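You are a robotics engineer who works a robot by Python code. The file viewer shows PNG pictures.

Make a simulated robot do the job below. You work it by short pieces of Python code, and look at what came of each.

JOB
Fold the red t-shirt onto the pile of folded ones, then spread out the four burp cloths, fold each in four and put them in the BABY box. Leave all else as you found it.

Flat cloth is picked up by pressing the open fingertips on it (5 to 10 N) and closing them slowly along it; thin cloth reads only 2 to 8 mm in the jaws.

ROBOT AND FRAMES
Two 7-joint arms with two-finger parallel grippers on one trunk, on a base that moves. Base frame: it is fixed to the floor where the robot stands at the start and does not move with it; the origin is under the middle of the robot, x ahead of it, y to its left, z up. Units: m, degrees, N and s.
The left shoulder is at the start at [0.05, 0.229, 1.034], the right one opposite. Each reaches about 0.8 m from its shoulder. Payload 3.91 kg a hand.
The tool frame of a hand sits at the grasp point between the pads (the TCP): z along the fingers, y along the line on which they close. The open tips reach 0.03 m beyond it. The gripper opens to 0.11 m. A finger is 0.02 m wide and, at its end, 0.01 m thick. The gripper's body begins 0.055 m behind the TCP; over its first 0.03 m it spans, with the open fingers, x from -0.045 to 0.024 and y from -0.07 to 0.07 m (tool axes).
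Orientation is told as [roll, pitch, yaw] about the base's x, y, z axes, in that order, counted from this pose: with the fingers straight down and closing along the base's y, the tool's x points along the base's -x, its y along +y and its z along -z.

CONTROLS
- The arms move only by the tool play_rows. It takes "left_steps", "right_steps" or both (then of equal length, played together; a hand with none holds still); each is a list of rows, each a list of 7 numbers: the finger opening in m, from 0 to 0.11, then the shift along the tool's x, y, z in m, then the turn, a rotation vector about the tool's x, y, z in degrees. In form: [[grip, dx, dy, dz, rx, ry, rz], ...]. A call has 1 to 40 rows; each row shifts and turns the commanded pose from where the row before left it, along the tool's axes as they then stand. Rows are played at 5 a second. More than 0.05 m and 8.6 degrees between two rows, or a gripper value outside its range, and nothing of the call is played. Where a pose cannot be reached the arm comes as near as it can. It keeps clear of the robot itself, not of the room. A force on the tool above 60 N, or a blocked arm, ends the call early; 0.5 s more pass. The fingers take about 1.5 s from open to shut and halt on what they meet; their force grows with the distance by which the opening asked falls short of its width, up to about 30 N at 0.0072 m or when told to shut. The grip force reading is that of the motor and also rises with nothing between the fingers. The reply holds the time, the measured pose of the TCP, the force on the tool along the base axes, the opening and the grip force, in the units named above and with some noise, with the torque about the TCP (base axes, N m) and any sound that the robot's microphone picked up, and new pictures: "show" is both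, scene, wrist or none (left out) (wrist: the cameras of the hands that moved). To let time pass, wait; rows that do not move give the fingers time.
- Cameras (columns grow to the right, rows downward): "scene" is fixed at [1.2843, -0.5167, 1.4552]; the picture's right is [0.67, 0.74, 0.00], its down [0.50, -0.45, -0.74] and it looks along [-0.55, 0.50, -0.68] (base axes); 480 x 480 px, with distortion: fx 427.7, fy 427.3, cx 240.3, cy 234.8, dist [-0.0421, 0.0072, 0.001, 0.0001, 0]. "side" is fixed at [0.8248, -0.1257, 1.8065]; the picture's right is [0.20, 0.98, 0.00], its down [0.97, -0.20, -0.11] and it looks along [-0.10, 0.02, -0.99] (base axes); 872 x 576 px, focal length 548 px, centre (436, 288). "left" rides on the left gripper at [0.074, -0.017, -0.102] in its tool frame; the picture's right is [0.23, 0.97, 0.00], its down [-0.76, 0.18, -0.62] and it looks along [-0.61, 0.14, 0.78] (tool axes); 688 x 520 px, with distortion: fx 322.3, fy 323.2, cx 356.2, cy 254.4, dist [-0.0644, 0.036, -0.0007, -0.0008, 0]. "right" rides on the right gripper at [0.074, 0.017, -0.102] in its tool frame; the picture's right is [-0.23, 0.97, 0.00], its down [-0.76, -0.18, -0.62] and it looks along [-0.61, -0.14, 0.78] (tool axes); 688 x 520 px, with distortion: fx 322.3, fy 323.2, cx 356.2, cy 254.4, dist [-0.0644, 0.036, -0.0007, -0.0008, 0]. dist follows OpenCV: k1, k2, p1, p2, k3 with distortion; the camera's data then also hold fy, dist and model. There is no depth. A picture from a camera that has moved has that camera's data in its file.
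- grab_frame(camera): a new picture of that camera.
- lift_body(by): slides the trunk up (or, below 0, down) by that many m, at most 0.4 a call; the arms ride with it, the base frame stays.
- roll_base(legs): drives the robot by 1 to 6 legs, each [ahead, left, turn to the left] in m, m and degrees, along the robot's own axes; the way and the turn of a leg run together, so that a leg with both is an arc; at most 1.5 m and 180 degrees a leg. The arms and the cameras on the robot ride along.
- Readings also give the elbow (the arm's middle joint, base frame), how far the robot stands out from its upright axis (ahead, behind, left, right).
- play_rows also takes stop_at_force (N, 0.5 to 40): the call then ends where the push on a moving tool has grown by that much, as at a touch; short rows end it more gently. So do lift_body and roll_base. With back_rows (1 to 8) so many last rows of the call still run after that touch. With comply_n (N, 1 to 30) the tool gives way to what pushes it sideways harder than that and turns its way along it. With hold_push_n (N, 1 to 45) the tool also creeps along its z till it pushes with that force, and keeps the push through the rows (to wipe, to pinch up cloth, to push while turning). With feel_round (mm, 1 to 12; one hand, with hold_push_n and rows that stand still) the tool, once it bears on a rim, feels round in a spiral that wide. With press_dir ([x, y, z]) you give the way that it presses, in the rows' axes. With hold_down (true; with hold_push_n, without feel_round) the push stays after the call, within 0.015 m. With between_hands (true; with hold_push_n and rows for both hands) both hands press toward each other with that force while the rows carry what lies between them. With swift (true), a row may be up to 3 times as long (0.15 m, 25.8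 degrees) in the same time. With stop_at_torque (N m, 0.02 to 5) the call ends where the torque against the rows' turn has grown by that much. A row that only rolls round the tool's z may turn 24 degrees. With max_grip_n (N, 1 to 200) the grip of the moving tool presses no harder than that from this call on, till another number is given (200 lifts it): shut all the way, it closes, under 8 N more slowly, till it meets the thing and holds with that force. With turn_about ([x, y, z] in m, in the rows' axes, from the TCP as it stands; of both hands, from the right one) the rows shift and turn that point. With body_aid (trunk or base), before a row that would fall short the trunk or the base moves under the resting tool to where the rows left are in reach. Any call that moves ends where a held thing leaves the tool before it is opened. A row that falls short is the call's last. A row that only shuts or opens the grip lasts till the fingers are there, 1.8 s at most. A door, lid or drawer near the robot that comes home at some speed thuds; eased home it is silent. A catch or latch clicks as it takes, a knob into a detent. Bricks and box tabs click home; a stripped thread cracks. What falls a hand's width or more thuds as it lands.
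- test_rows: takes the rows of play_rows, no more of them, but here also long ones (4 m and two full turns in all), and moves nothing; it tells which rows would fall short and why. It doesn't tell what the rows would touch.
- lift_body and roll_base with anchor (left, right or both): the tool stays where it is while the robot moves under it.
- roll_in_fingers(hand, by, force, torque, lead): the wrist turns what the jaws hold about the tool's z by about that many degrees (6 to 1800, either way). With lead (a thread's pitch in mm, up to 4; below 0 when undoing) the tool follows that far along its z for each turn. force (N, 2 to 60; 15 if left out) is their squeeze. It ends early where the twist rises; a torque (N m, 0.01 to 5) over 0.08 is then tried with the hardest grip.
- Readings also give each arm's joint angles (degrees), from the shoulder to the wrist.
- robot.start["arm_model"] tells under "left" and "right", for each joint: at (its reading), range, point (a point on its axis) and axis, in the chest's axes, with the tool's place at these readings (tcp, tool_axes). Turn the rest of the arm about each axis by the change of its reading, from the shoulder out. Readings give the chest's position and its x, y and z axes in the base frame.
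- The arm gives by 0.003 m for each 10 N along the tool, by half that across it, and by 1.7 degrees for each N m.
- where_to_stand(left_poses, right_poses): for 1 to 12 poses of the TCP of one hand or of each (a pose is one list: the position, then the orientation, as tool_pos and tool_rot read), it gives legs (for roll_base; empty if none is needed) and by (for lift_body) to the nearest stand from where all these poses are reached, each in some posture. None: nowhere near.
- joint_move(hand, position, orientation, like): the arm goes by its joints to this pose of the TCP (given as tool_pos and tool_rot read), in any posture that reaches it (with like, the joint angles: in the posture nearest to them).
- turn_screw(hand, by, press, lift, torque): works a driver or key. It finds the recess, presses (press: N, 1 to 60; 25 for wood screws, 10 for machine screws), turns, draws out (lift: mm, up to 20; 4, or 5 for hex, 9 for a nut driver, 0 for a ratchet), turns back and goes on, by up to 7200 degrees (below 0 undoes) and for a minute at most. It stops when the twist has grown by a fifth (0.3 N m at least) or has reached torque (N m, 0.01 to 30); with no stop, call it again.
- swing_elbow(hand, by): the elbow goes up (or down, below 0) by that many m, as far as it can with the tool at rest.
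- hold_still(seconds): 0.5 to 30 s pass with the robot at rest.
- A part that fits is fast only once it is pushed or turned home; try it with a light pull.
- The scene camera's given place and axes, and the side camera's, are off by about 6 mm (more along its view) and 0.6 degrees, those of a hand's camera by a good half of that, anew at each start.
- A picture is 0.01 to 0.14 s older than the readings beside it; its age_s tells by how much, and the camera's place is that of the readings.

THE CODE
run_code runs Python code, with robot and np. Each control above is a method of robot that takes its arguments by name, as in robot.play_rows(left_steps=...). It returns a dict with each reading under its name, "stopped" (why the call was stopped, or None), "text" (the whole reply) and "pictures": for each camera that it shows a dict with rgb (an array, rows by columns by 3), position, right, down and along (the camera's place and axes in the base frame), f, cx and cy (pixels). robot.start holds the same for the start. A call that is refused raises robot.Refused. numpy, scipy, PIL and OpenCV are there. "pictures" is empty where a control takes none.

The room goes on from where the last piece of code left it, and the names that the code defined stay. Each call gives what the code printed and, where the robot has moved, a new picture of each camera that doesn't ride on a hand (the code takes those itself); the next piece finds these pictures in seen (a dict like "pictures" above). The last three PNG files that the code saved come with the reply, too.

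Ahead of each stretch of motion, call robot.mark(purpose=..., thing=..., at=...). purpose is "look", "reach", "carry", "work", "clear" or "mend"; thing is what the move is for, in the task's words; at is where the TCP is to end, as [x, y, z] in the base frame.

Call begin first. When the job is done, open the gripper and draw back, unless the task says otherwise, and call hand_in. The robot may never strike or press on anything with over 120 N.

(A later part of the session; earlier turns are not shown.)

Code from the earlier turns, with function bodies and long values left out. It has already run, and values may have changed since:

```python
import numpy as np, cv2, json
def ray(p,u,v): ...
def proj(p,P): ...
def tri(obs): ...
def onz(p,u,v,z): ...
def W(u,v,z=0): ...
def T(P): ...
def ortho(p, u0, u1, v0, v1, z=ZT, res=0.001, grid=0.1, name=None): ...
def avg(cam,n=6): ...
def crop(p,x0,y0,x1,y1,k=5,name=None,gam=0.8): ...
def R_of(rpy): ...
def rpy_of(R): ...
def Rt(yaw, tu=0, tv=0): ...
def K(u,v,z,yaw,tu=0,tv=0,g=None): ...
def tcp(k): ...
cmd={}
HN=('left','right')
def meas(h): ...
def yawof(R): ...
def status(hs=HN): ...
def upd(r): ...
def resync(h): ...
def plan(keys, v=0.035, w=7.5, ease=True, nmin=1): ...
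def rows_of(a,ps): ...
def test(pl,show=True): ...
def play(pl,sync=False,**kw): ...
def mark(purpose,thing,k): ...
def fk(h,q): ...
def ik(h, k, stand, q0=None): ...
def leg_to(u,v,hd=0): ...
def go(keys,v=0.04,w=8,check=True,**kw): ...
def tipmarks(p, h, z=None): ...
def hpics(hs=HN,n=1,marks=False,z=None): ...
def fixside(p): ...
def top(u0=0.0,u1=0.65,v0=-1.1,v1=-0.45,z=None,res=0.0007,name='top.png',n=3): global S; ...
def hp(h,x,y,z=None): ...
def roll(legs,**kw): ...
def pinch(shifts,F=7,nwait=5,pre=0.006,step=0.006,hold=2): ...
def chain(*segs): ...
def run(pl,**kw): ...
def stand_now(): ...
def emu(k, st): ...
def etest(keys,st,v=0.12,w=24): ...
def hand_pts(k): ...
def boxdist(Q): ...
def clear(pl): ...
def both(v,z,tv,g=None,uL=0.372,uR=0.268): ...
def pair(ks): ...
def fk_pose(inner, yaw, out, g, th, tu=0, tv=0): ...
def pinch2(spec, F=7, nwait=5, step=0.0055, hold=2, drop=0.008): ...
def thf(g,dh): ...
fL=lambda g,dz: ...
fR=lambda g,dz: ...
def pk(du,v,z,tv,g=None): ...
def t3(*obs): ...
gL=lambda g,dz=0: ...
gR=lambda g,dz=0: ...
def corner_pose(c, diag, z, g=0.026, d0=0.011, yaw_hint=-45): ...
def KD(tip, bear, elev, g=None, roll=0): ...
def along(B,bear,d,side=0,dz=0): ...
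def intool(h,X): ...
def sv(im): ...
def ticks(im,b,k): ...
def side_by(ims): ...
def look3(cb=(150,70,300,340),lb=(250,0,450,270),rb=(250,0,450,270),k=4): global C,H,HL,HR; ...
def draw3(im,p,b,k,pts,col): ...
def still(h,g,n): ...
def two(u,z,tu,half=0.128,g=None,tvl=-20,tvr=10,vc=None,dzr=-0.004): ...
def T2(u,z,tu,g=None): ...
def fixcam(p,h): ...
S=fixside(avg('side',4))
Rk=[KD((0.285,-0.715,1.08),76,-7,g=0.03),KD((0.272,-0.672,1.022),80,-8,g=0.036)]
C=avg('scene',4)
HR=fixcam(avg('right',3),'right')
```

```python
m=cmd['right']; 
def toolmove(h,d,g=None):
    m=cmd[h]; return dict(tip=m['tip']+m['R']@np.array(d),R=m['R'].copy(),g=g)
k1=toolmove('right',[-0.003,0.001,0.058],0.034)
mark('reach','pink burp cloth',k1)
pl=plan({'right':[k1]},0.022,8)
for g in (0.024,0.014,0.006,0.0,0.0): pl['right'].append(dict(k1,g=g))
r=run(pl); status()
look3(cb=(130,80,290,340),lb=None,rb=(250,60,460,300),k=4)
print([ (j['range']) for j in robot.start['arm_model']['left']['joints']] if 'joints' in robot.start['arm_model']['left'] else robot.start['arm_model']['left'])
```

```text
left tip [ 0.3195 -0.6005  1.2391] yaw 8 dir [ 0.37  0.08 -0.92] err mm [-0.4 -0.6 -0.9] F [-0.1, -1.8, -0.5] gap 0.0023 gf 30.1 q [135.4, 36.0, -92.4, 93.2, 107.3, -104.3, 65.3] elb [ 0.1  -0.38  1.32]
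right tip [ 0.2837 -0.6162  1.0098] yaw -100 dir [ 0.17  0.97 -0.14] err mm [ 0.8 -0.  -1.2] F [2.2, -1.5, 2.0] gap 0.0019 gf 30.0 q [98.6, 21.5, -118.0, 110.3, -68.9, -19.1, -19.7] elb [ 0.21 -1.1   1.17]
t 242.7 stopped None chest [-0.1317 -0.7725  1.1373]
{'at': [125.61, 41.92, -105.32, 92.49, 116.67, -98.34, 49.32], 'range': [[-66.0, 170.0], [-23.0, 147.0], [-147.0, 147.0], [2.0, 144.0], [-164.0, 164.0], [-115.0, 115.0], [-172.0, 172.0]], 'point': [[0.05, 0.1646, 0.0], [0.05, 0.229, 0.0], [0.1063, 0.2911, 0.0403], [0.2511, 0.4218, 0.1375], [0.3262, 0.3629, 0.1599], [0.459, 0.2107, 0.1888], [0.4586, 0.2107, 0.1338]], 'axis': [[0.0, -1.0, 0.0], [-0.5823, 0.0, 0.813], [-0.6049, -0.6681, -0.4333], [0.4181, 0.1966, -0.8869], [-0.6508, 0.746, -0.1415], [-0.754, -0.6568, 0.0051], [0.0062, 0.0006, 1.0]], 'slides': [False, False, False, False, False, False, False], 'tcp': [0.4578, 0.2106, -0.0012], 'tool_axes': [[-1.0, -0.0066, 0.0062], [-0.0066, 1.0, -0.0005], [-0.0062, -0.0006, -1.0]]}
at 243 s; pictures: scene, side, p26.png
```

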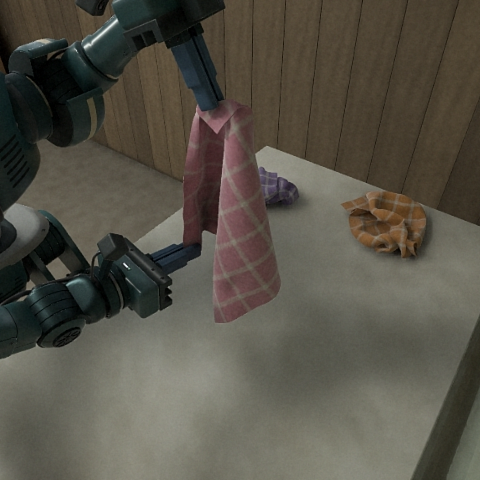

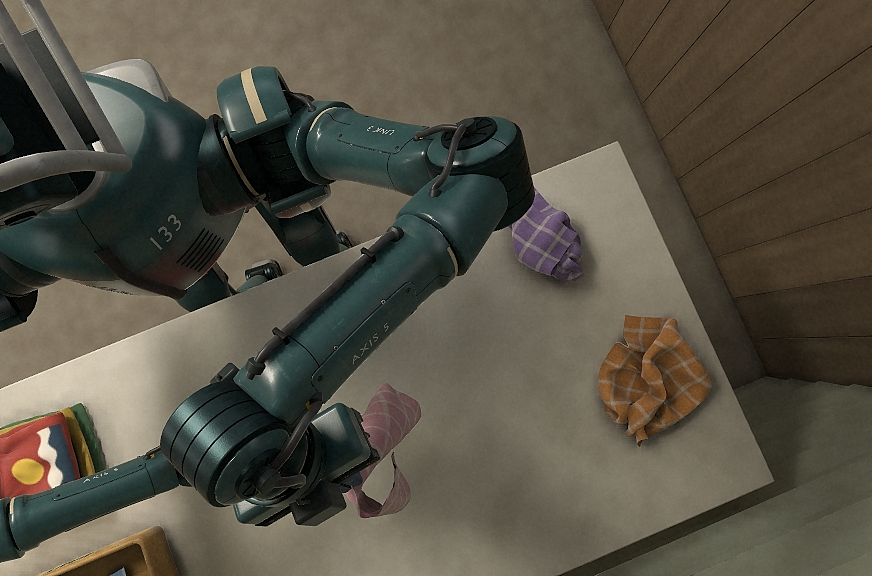

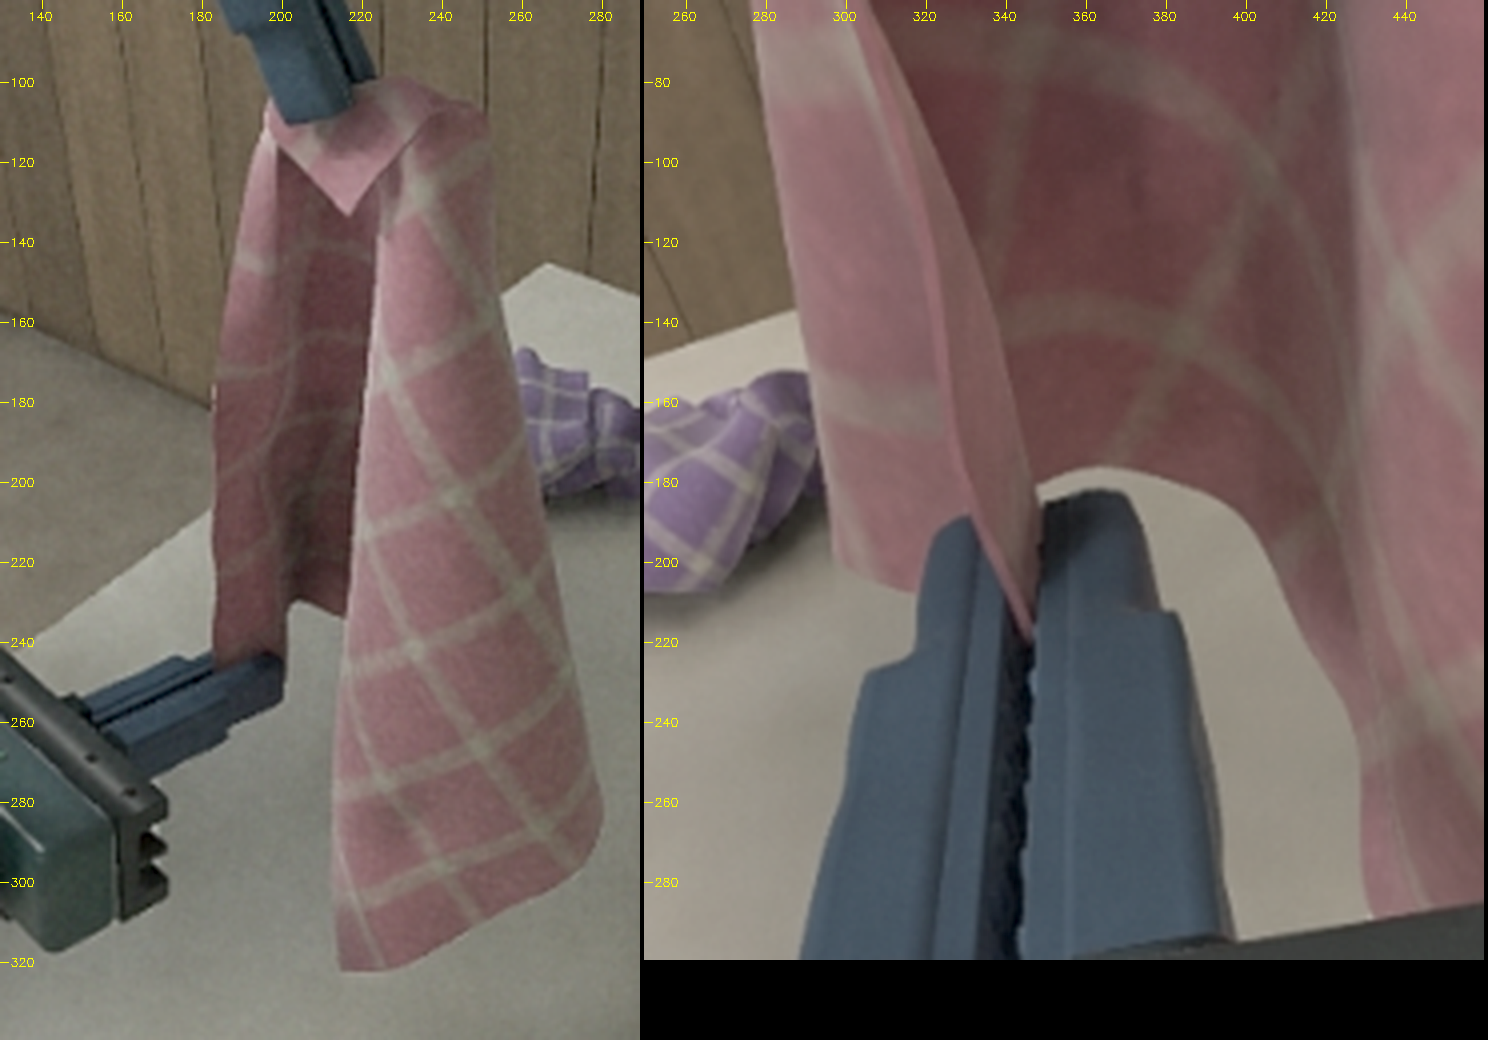

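```python
VC=-0.76
L=[K(0.31,-0.61,1.215,35,15,-3),K(0.29,-0.628,1.165,65,8,-14),K(0.265,VC+.116,1.115,88,3,-22)]
R=[KD((0.283,-0.71,1.035),84,-25),K(0.275,-0.82,1.08,-92,2,38),K(0.265,VC-.116,1.112,-90,0,15)]
pl=plan({'left':L,'right':R},0.035,8); print(len(pl['left'])); test(pl)
print(np.round([np.linalg.norm(a['tip']-b['tip']) for a,b in zip(pl['left'],pl['right'])],3))
def two2(u,z,tu,half=0.116,g=None,tvl=-20,tvr=10,yl=88,dzr=0,dul=0):
    return K(u+dul,VC+half,z,yl,tu,tvl,g),K(u,VC-half,z+dzr,-90,tu,tvr,g)
lay=[two2(0.265,1.06,3),two2(0.295,1.015,0),two2(0.36,0.94,-3,tvl=-15),two2(0.425,0.865,-4,tvl=-12,tvr=8),two2(0.485,0.812,-3,tvl=-10,tvr=6)]
pl2=chain(({'left':L,'right':R},0.035,8,True),(pair(lay),0.035,8,True)); print(len(pl2['left'])); test(pl2); print(clear(pl2))
```

```text
13
TEST every row is in reach
[0.229 0.222 0.215 0.21  0.206 0.203 0.204 0.206 0.211 0.216 0.222 0.229
 0.232]
26
TEST every row is in reach
{'left': (np.float64(0.329), np.float64(0.088)), 'right': (np.float64(0.112), np.float64(0.092))}
at 243 s; pictures: scene, side
```

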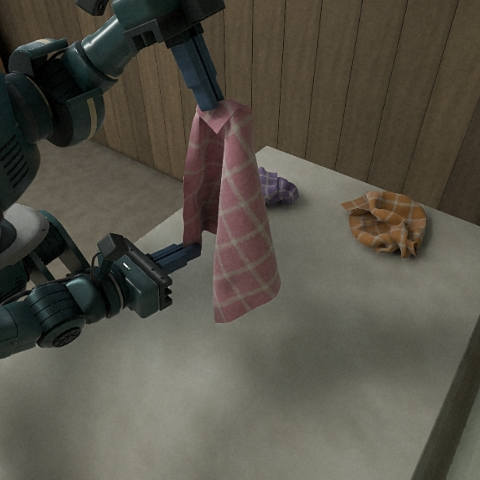

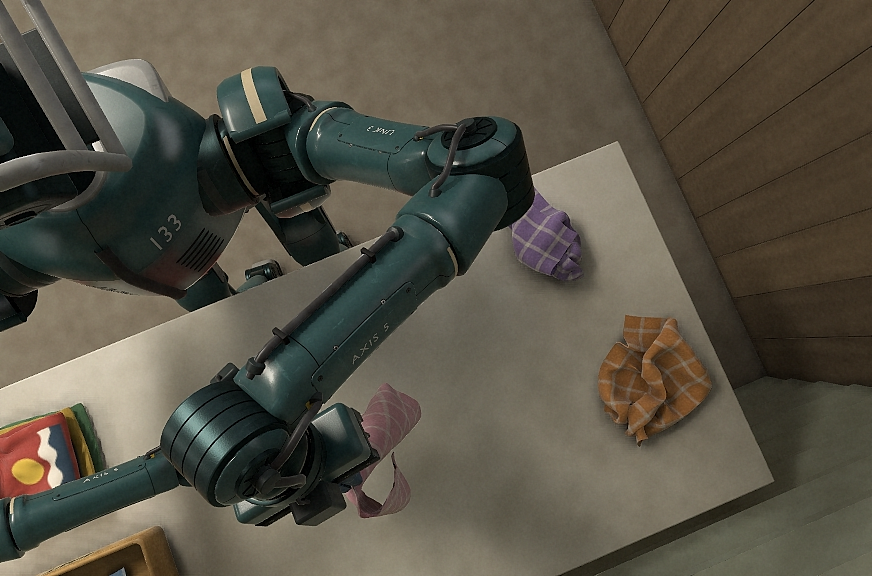

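```python
mark('work','pink burp cloth',R[-1]); r=play(pl); status()
import time; time.sleep(1.5)
C=avg('scene',3); sv(ticks(crop(C,0,120,320,440,3,gam=.7),(0,120,320,440),3)); hpics()
```

```text
left tip [ 0.2647 -0.6441  1.114 ] yaw 87 dir [ 0.05 -0.38 -0.93] err mm [-0.2 -0.2 -1. ] F [1.2, -0.6, -0.4] gap 0.0023 gf 29.8 q [125.7, 50.7, -98.9, 110.1, 126.0, -79.4, 148.0] elb [ 0.09 -0.32  1.26]
right tip [ 0.265  -0.8763  1.1127] yaw -90 dir [ 0.    0.26 -0.97] err mm [ 0.  -0.3  0.7] F [-0.1, 0.0, 0.8] gap 0.0019 gf 29.9 q [120.4, 41.7, -92.1, 105.5, -57.1, 87.5, -23.0] elb [ 0.13 -1.19  1.26]
t 245.8 stopped None chest [-0.1317 -0.7727  1.1358]
at 248 s; pictures: scene, side, p27.png, hands.png
```

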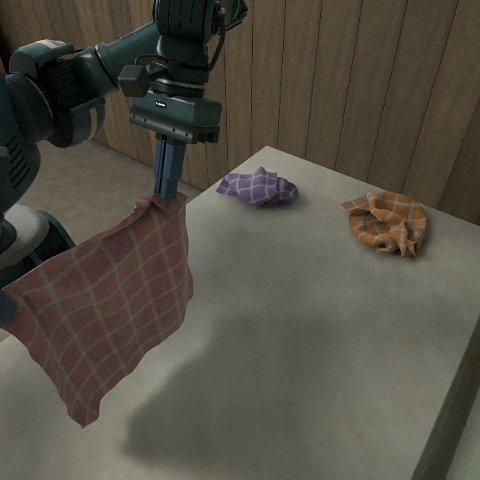

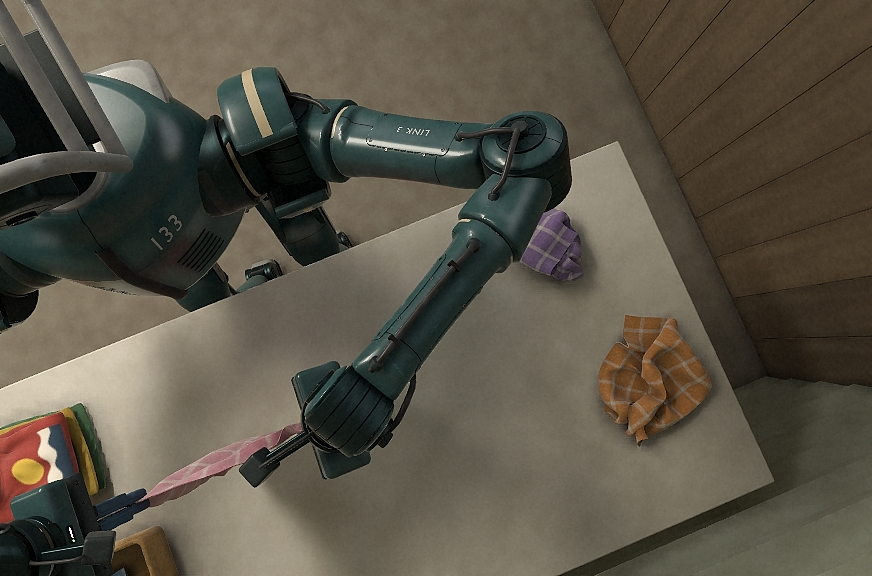

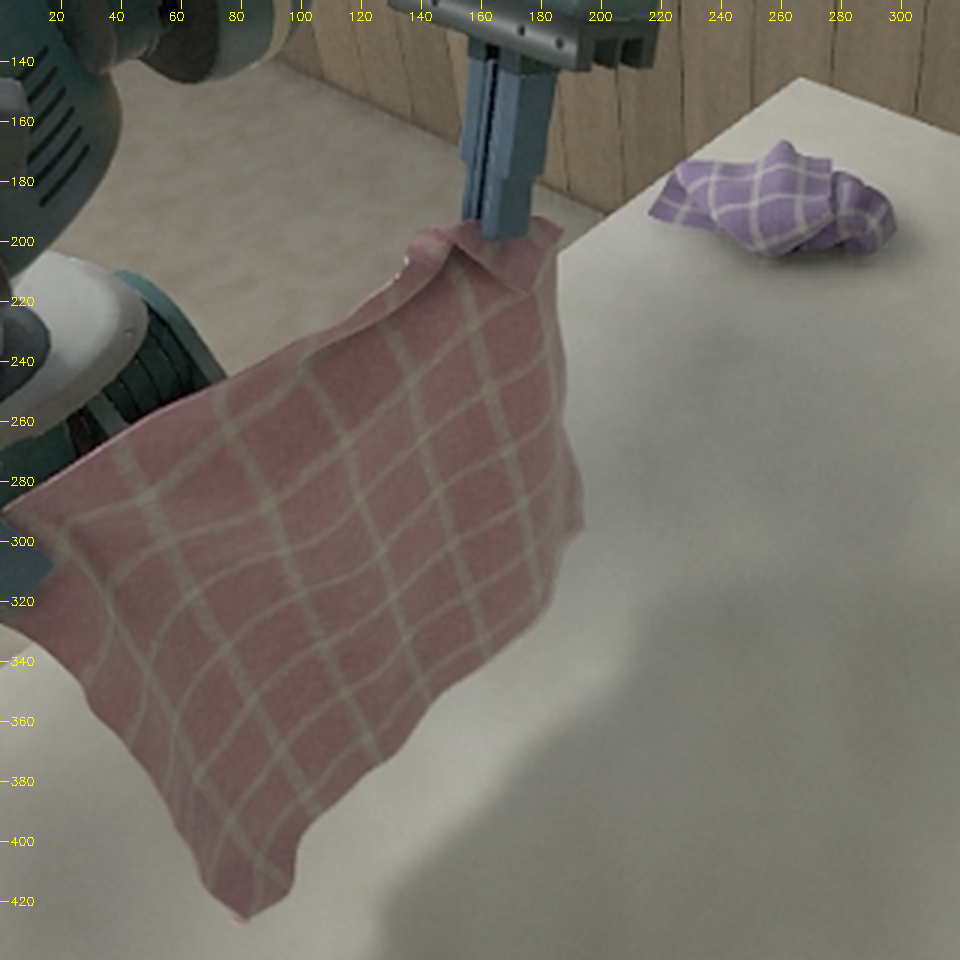

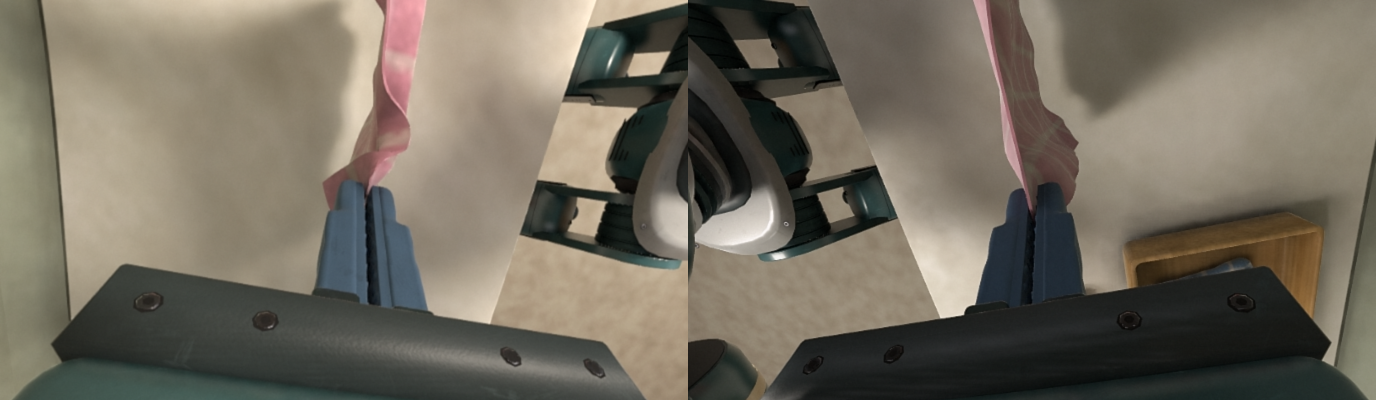

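```python
def two3(u,z,tul,tur,tvl,tvr,yl,g=None,dul=0,half=0.116,dzr=0):
    return K(u+dul,VC+half,z,yl,tul,tvl,g),K(u,VC-half,z+dzr,-90,tur,tvr,g)
lay=[two3(0.274,1.078,3,0,-21,14,90),two3(0.313,1.03,2,-2,-19,12,94),two3(0.385,0.945,2,-4,-15,10,98,dul=-.003),two3(0.45,0.868,4,-5,-11,7,102,dul=-.006),
     two3(0.488,0.833,7,-5,-8,5,104,dul=-.008,dzr=-.005),two3(0.490,0.809,8,-5,-7,4,104,dul=-.010)]
pl=plan(pair(lay),0.03,8); print(len(pl['left'])); t=test(pl); print(clear(pl))
if 'every row is in reach' in t['text']:
    mark('work','pink burp cloth',lay[-1][0]); r=play(pl); status()
    top(0.1,0.65,-1.05,-0.5); hpics()
```

```text
15
TEST every row is in reach
{'left': (np.float64(0.317), np.float64(0.082)), 'right': (np.float64(0.114), np.float64(0.088))}
left tip [ 0.4793 -0.6451  0.8075] yaw 104 dir [ 0.14 -0.12 -0.98] err mm [-0.4 -1.2 -1.5] F [0.3, -0.9, 0.0] gap 0.0023 gf 29.9 q [91.4, 18.7, -117.6, 60.2, 106.4, -56.9, 141.6] elb [ 0.22 -0.46  1.13]
right tip [ 0.49   -0.8783  0.8082] yaw -90 dir [-0.09  0.07 -0.99] err mm [ 0.4 -2.3 -0.8] F [-0.3, 0.1, 0.9] gap 0.0019 gf 29.8 q [81.3, -3.6, -104.9, 13.7, -72.5, 81.9, -73.6] elb [ 0.22 -0.96  1.08]
t 252.1 stopped None chest [-0.1316 -0.7727  1.1361]
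at 252 s; pictures: scene, side, top.png, hands.png
```

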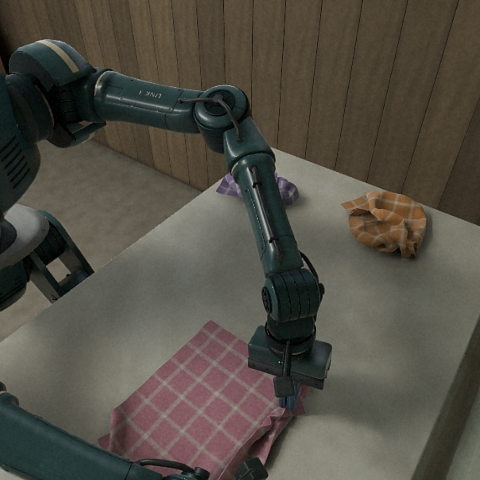

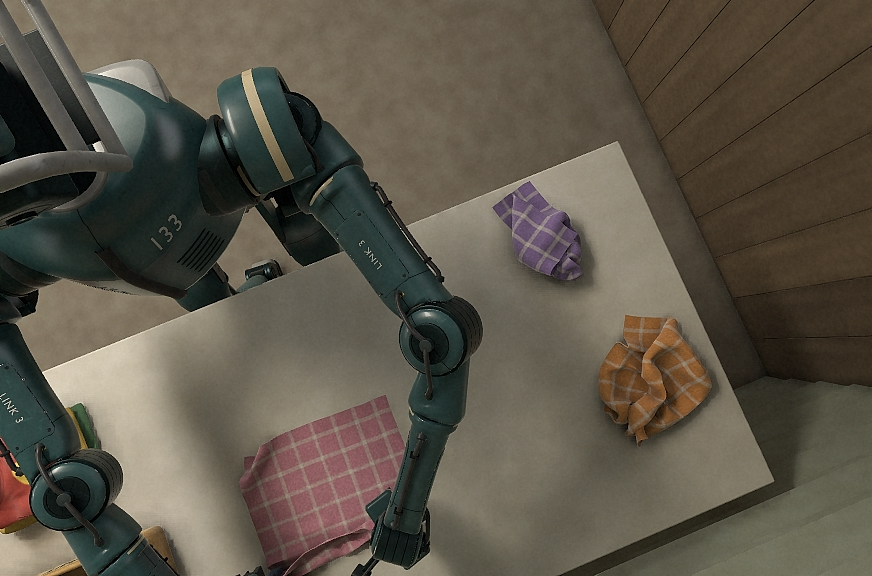

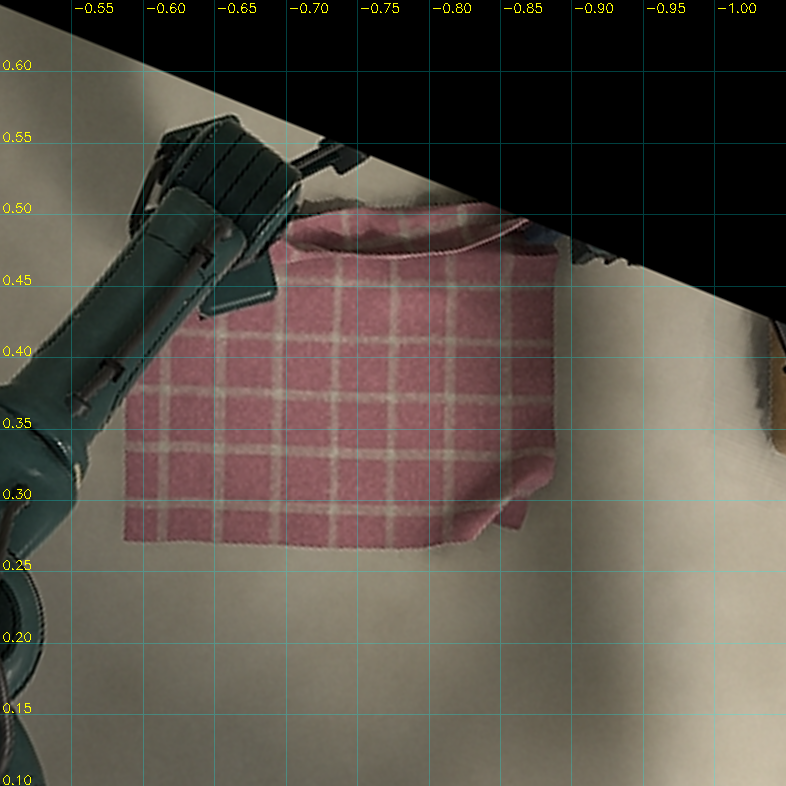

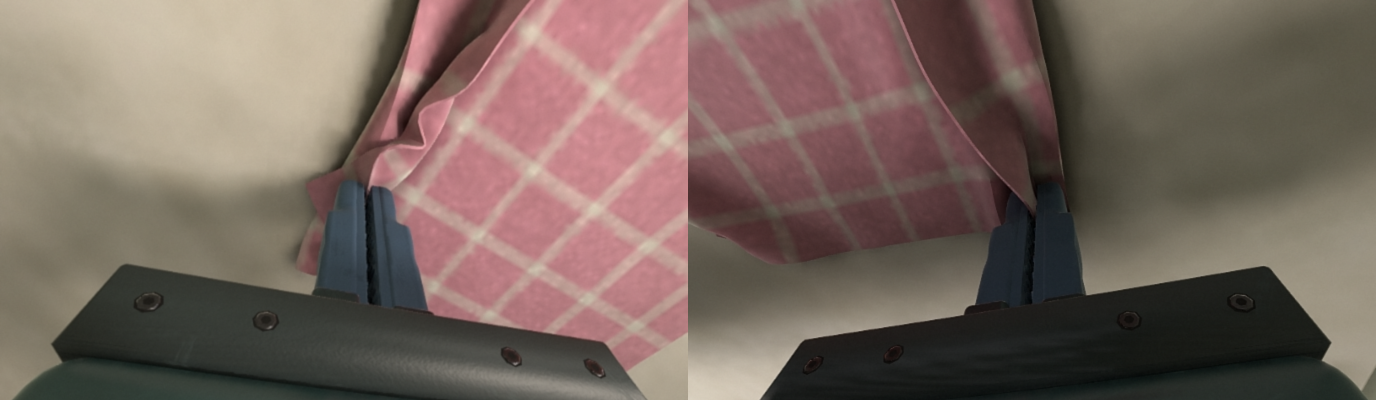

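```python
for uh in (0.16,0.18):
    up=[two3(0.46,0.87,6,-3,-10,7,102,dul=-.008),two3(0.36,0.99,4,0,-16,11,96),two3(0.25,1.085,2,0,-21,14,92),two3(uh,1.10,0,0,-22,15,90)]
    lay=[two3(uh+0.025,1.072,0,0,-21,14,90),two3(uh+0.075,1.035,0,-2,-19,12,94),two3(uh+0.165,0.965,1,-4,-15,10,98,dul=-.003),two3(uh+0.255,0.88,4,-5,-11,7,102,dul=-.006),
     two3(0.480,0.835,7,-5,-8,5,104,dul=-.008,dzr=-.008),two3(0.487,0.810,8,-5,-7,4,104,dul=-.010)]
    pl=chain((pair(up),0.04,8,True),(pair(lay),0.03,8,True)); print(len(pl['left'])); t=test(pl); print(clear(pl))
```

```text
30
TEST every row is in reach
{'left': (np.float64(0.317), np.float64(0.083)), 'right': (np.float64(0.114), np.float64(0.089))}
29
TEST every row is in reach
{'left': (np.float64(0.317), np.float64(0.083)), 'right': (np.float64(0.114), np.float64(0.089))}
at 252 s; pictures: scene, side
```

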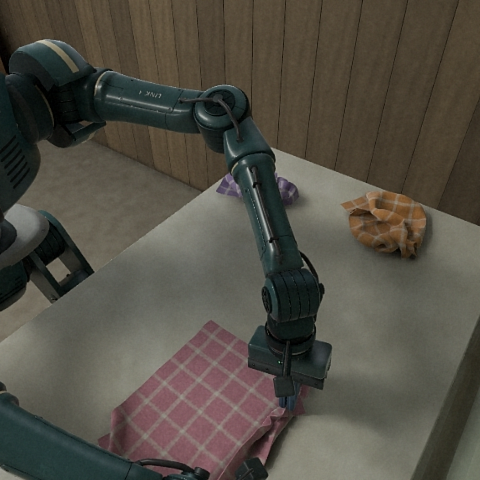

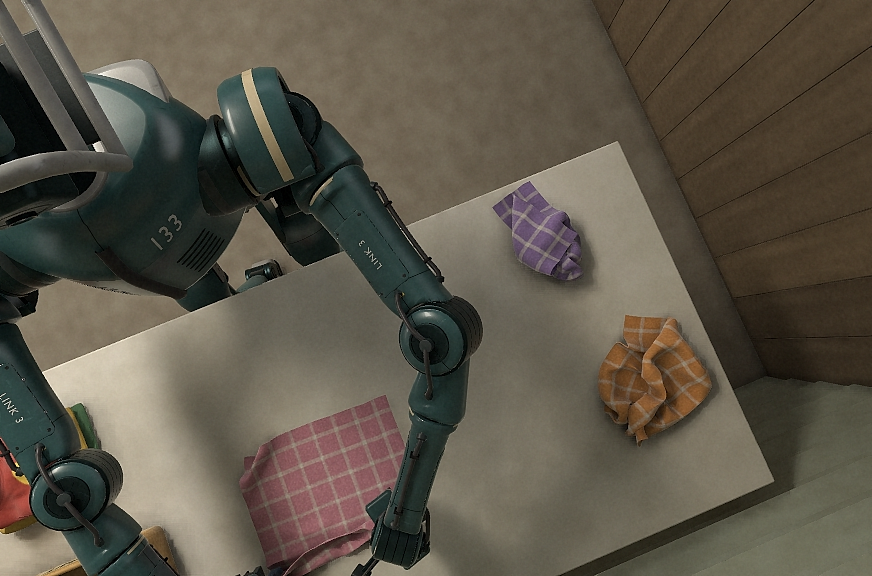

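```python
uh=0.165; h=0.119
up=[two3(0.46,0.87,6,-3,-10,7,102,dul=-.008),two3(0.36,0.99,4,0,-16,11,96,half=h),two3(0.25,1.088,2,0,-21,14,92,half=h),two3(uh,1.105,0,0,-22,15,90,half=h)]
lay=[two3(uh+0.025,1.075,0,0,-21,14,90,half=h),two3(uh+0.075,1.035,0,-2,-19,12,94,half=h),two3(uh+0.165,0.965,1,-4,-15,10,98,dul=-.003,half=h),two3(uh+0.255,0.88,4,-5,-11,7,102,dul=-.006,half=h),
     two3(0.480,0.835,7,-5,-8,5,104,dul=-.008,dzr=-.008,half=h),two3(0.487,0.812,8,-5,-7,4,104,dul=-.010,half=h)]
pl=chain((pair(up),0.04,8,True),(pair(lay),0.03,8,True))
mark('mend','pink burp cloth',lay[-1][0]); r=run(pl); status()
top(0.1,0.65,-1.05,-0.5); hpics()
```

```text
left tip [ 0.4762 -0.6421  0.8104] yaw 103 dir [ 0.14 -0.12 -0.98] err mm [-0.6 -1.2 -1.6] F [0.4, -1.2, -0.2] gap 0.0023 gf 29.7 q [91.8, 19.9, -117.1, 62.1, 105.4, -57.0, 142.4] elb [ 0.22 -0.45  1.14]
right tip [ 0.486  -0.8801  0.8119] yaw -90 dir [-0.09  0.07 -0.99] err mm [-0.8 -1.3 -0.1] F [0.0, 0.3, 1.1] gap 0.0019 gf 29.6 q [82.9, 0.4, -106.1, 22.4, -72.3, 80.7, -69.3] elb [ 0.23 -0.98  1.09]
t 258.7 stopped None chest [-0.132  -0.7727  1.136 ]
at 259 s; pictures: scene, side, top.png, hands.png
```

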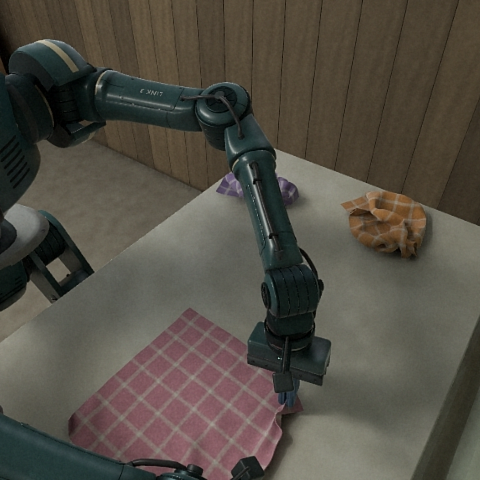

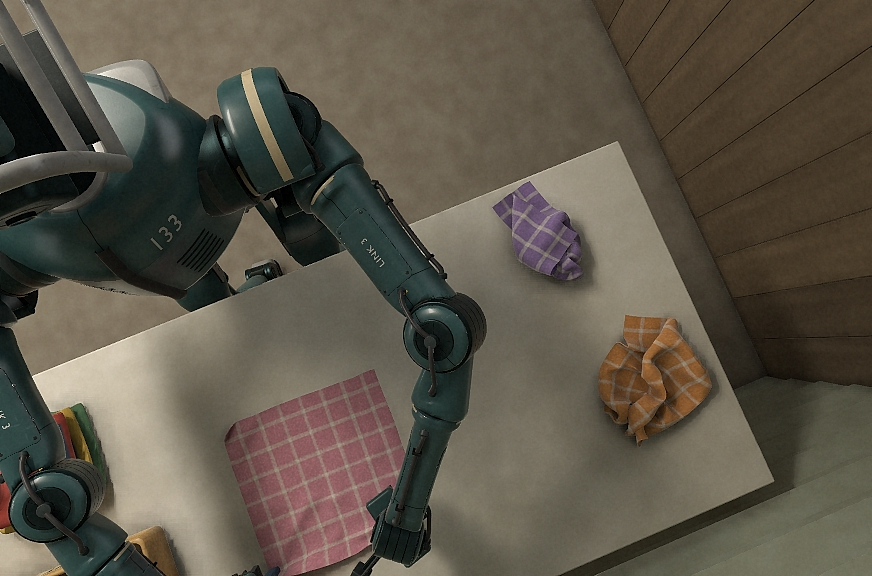

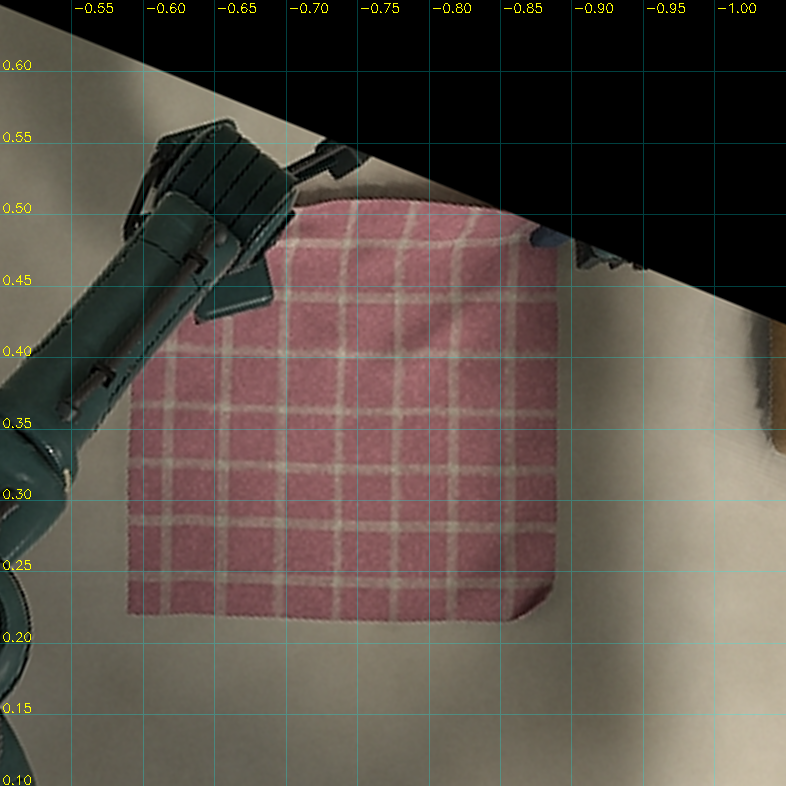

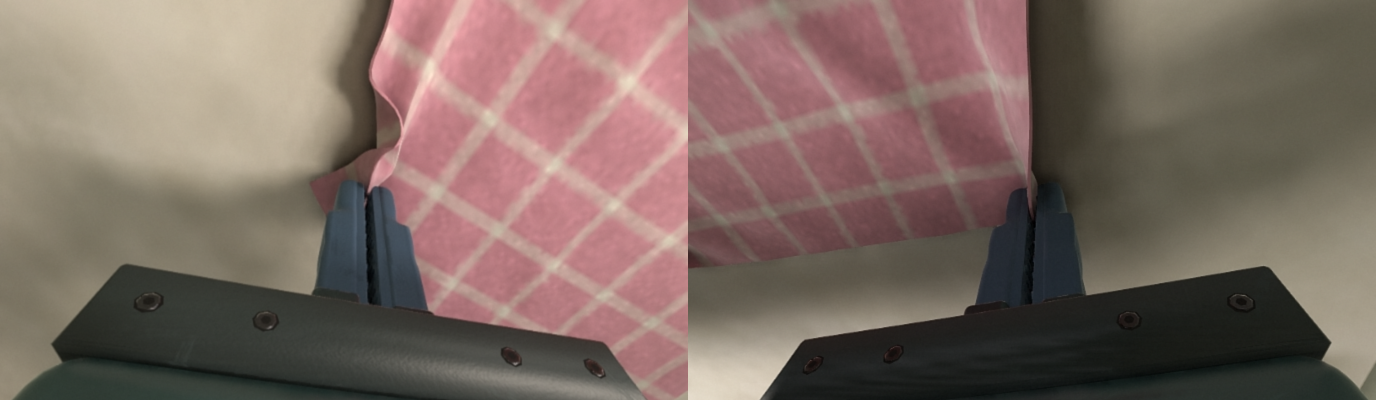

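```python
rel=[(K(0.481,-0.638,0.809,104,8,-7,0.02),K(0.497,-0.879,0.810,-90,0,4,0.022)),(K(0.486,-0.635,0.812,104,8,-7,0.04),K(0.508,-0.879,0.812,-90,4,4,0.04))]
up=[(K(0.484,-0.63,0.85,102,6,-5,0.04),K(0.508,-0.879,0.85,-90,6,3,0.04)),(K(0.43,-0.615,0.865,96,3,-2),K(0.44,-0.875,0.865,-90,3,1)),(K(0.368,-0.608,0.845,90,0,0),K(0.366,-0.872,0.845,-90,0,0))]
pl=chain((pair(rel),0.006,3,False),(pair(up),0.035,8,True)); print(len(pl['left']))
mark('clear','pink burp cloth',up[-1][0]); r=run(pl); status()
top(0.1,0.65,-1.05,-0.5); H=hpics(marks=True)
C=avg('scene',3); sv(ticks(crop(C,40,280,340,480,4,gam=.8),(40,280,340,480),4))
```

```text
11
left tip [ 0.367  -0.6085  0.844 ] yaw 90 dir [ 0.01 -0.   -1.  ] err mm [-0.8 -0.7 -1. ] F [0.6, -0.5, 0.3] gap 0.0399 gf 0.1 q [102.4, 31.1, -121.3, 90.5, 101.1, -65.3, 144.0] elb [ 0.19 -0.4   1.18]
right tip [ 0.3658 -0.8727  0.8451] yaw -90 dir [ 0. -0. -1.] err mm [-0.  -0.7  0.1] F [0.1, 0.0, 0.4] gap 0.0399 gf 0.0 q [97.6, 23.5, -114.0, 86.9, -81.6, 69.6, -29.4] elb [ 0.21 -1.11  1.17]
t 261.4 stopped None chest [-0.1318 -0.7726  1.1361]
at 261 s; pictures: scene, side, top.png, hands.png, p28.png
```

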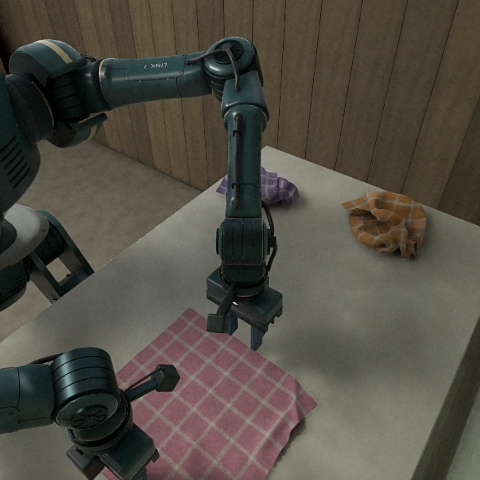

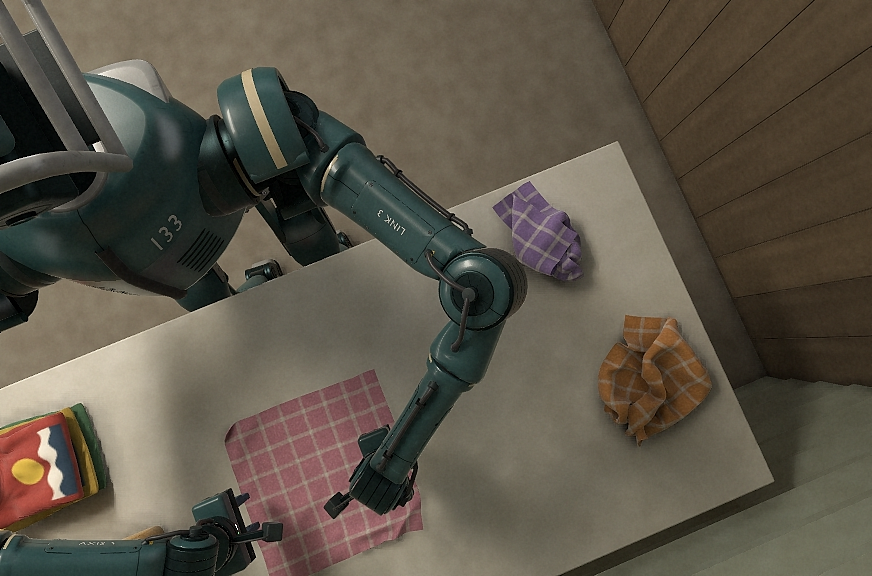

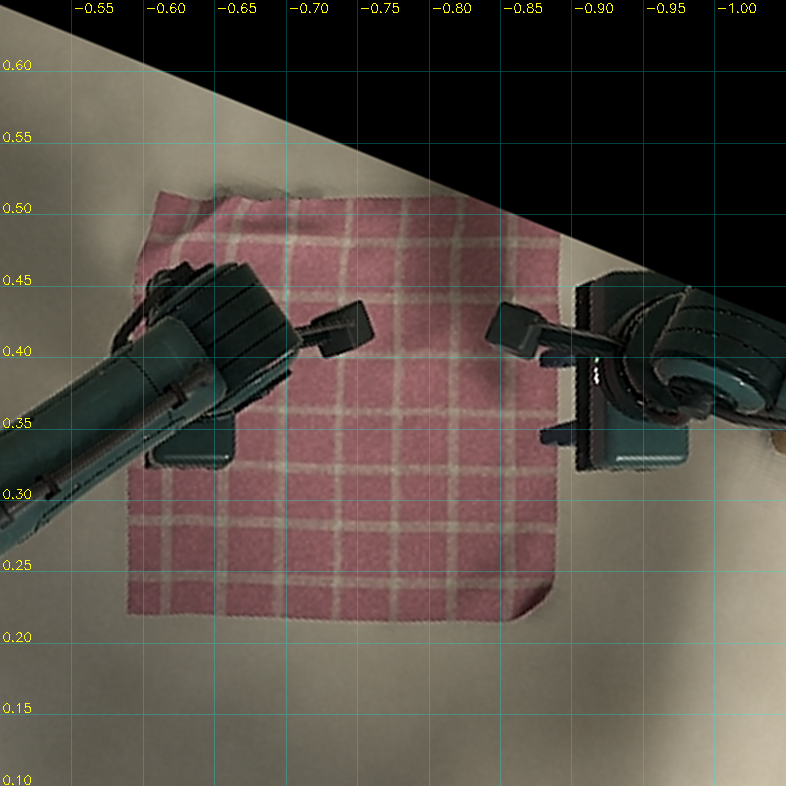

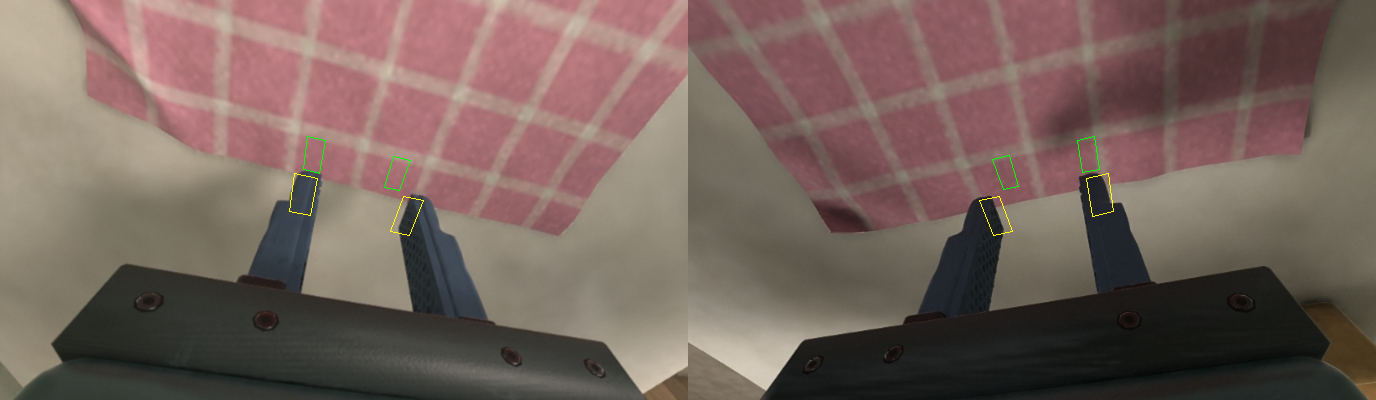

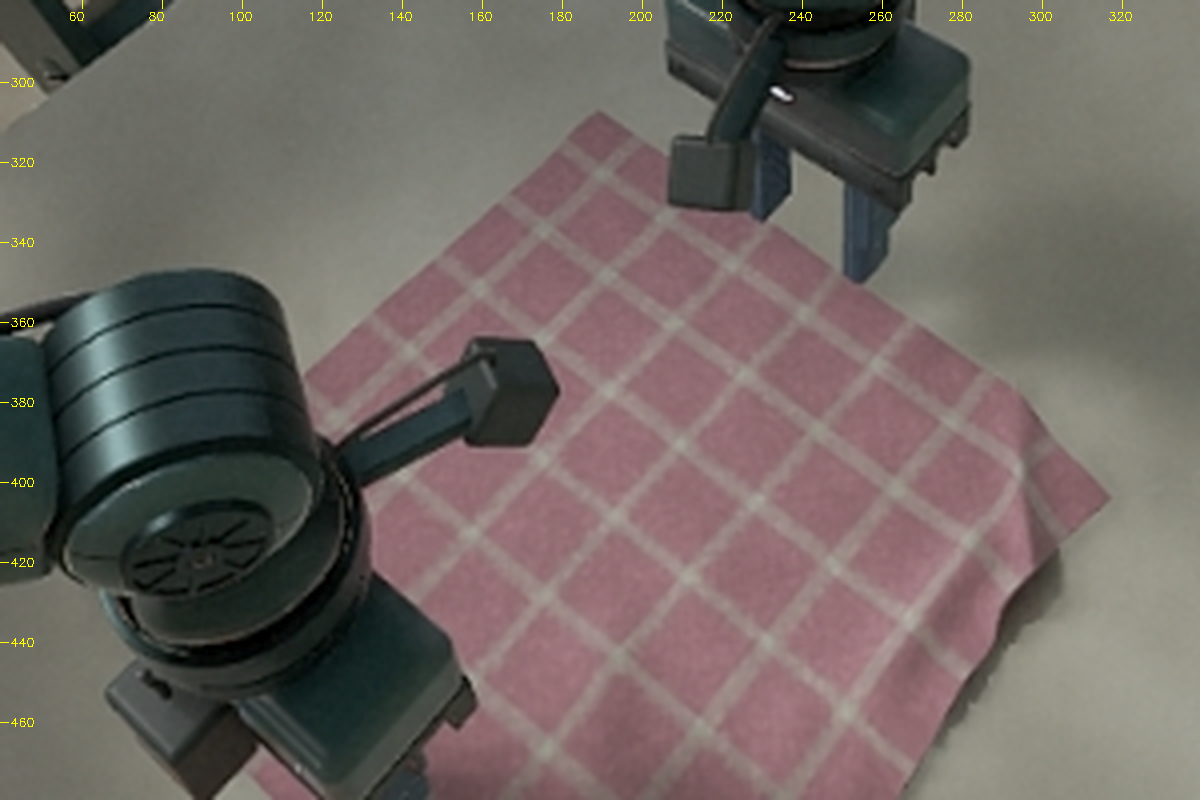

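```python
H={h:fixcam(avg(h,1),h) for h in HN}
for h,pts in (('left',[(561,235),(87,95),(400,199),(250,164)]),('right',[(144,233),(613,153),(310,200),(450,180)])):
    print(h,[np.round(hp(h,*p),4) for p in pts])
sv(side_by([ticks(crop(H['right'],110,150,230,250,6,gam=.8),(110,150,230,250),6),ticks(crop(H['right'],540,90,660,190,6,gam=.8),(540,90,660,190),6)]))
```

```text
left [array([ 0.2226, -0.5933,  0.799 ]), array([ 0.5133, -0.6152,  0.799 ]), array([ 0.3379, -0.5937,  0.799 ]), array([ 0.4294, -0.5959,  0.799 ])]
right [array([ 0.2173, -0.8859,  0.799 ]), array([ 0.5161, -0.8988,  0.799 ]), array([ 0.3355, -0.8886,  0.799 ]), array([ 0.4216, -0.8948,  0.799 ])]
at 261 s; pictures: p29.png
```

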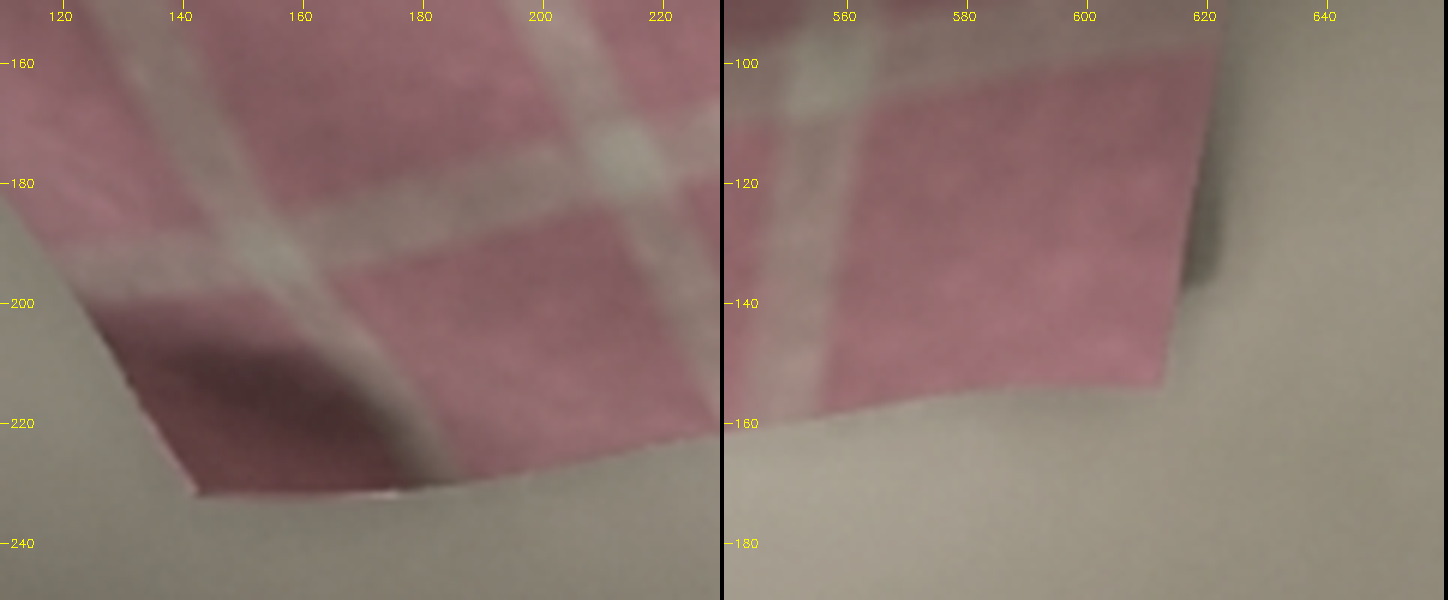

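```python
kl,kr=K(0.371,-0.6115,0.807,90,0,0,0.04),K(0.3665,-0.873,0.805,-90,0,0,0.04)
mark('reach','pink burp cloth',kl); go({'left':[kl],'right':[kr]},0.02,8)
r=pinch({'left':0,'right':0},F=8); status(); hpics()
```

```text
left tip [ 0.3707 -0.6128  0.7981] yaw 90 dir [ 0.01 -0.   -1.  ] err mm [ 0.  -0.2  2.6] F [0.1, -1.2, 8.8] gap 0.0023 gf 30.3 q [97.1, 28.2, -123.1, 86.3, 99.0, -60.9, 143.6] elb [ 0.2  -0.41  1.16]
right tip [ 0.3663 -0.8734  0.7997] yaw -90 dir [-0.   -0.01 -1.  ] err mm [-0.3  0.1  2.4] F [-1.8, 0.3, 8.0] gap 0.0023 gf 29.7 q [92.6, 21.8, -115.7, 83.5, -84.5, 66.1, -29.9] elb [ 0.21 -1.1   1.14]
t 266.0 stopped None chest [-0.133  -0.7726  1.1359]
at 266 s; pictures: scene, side, hands.png
```

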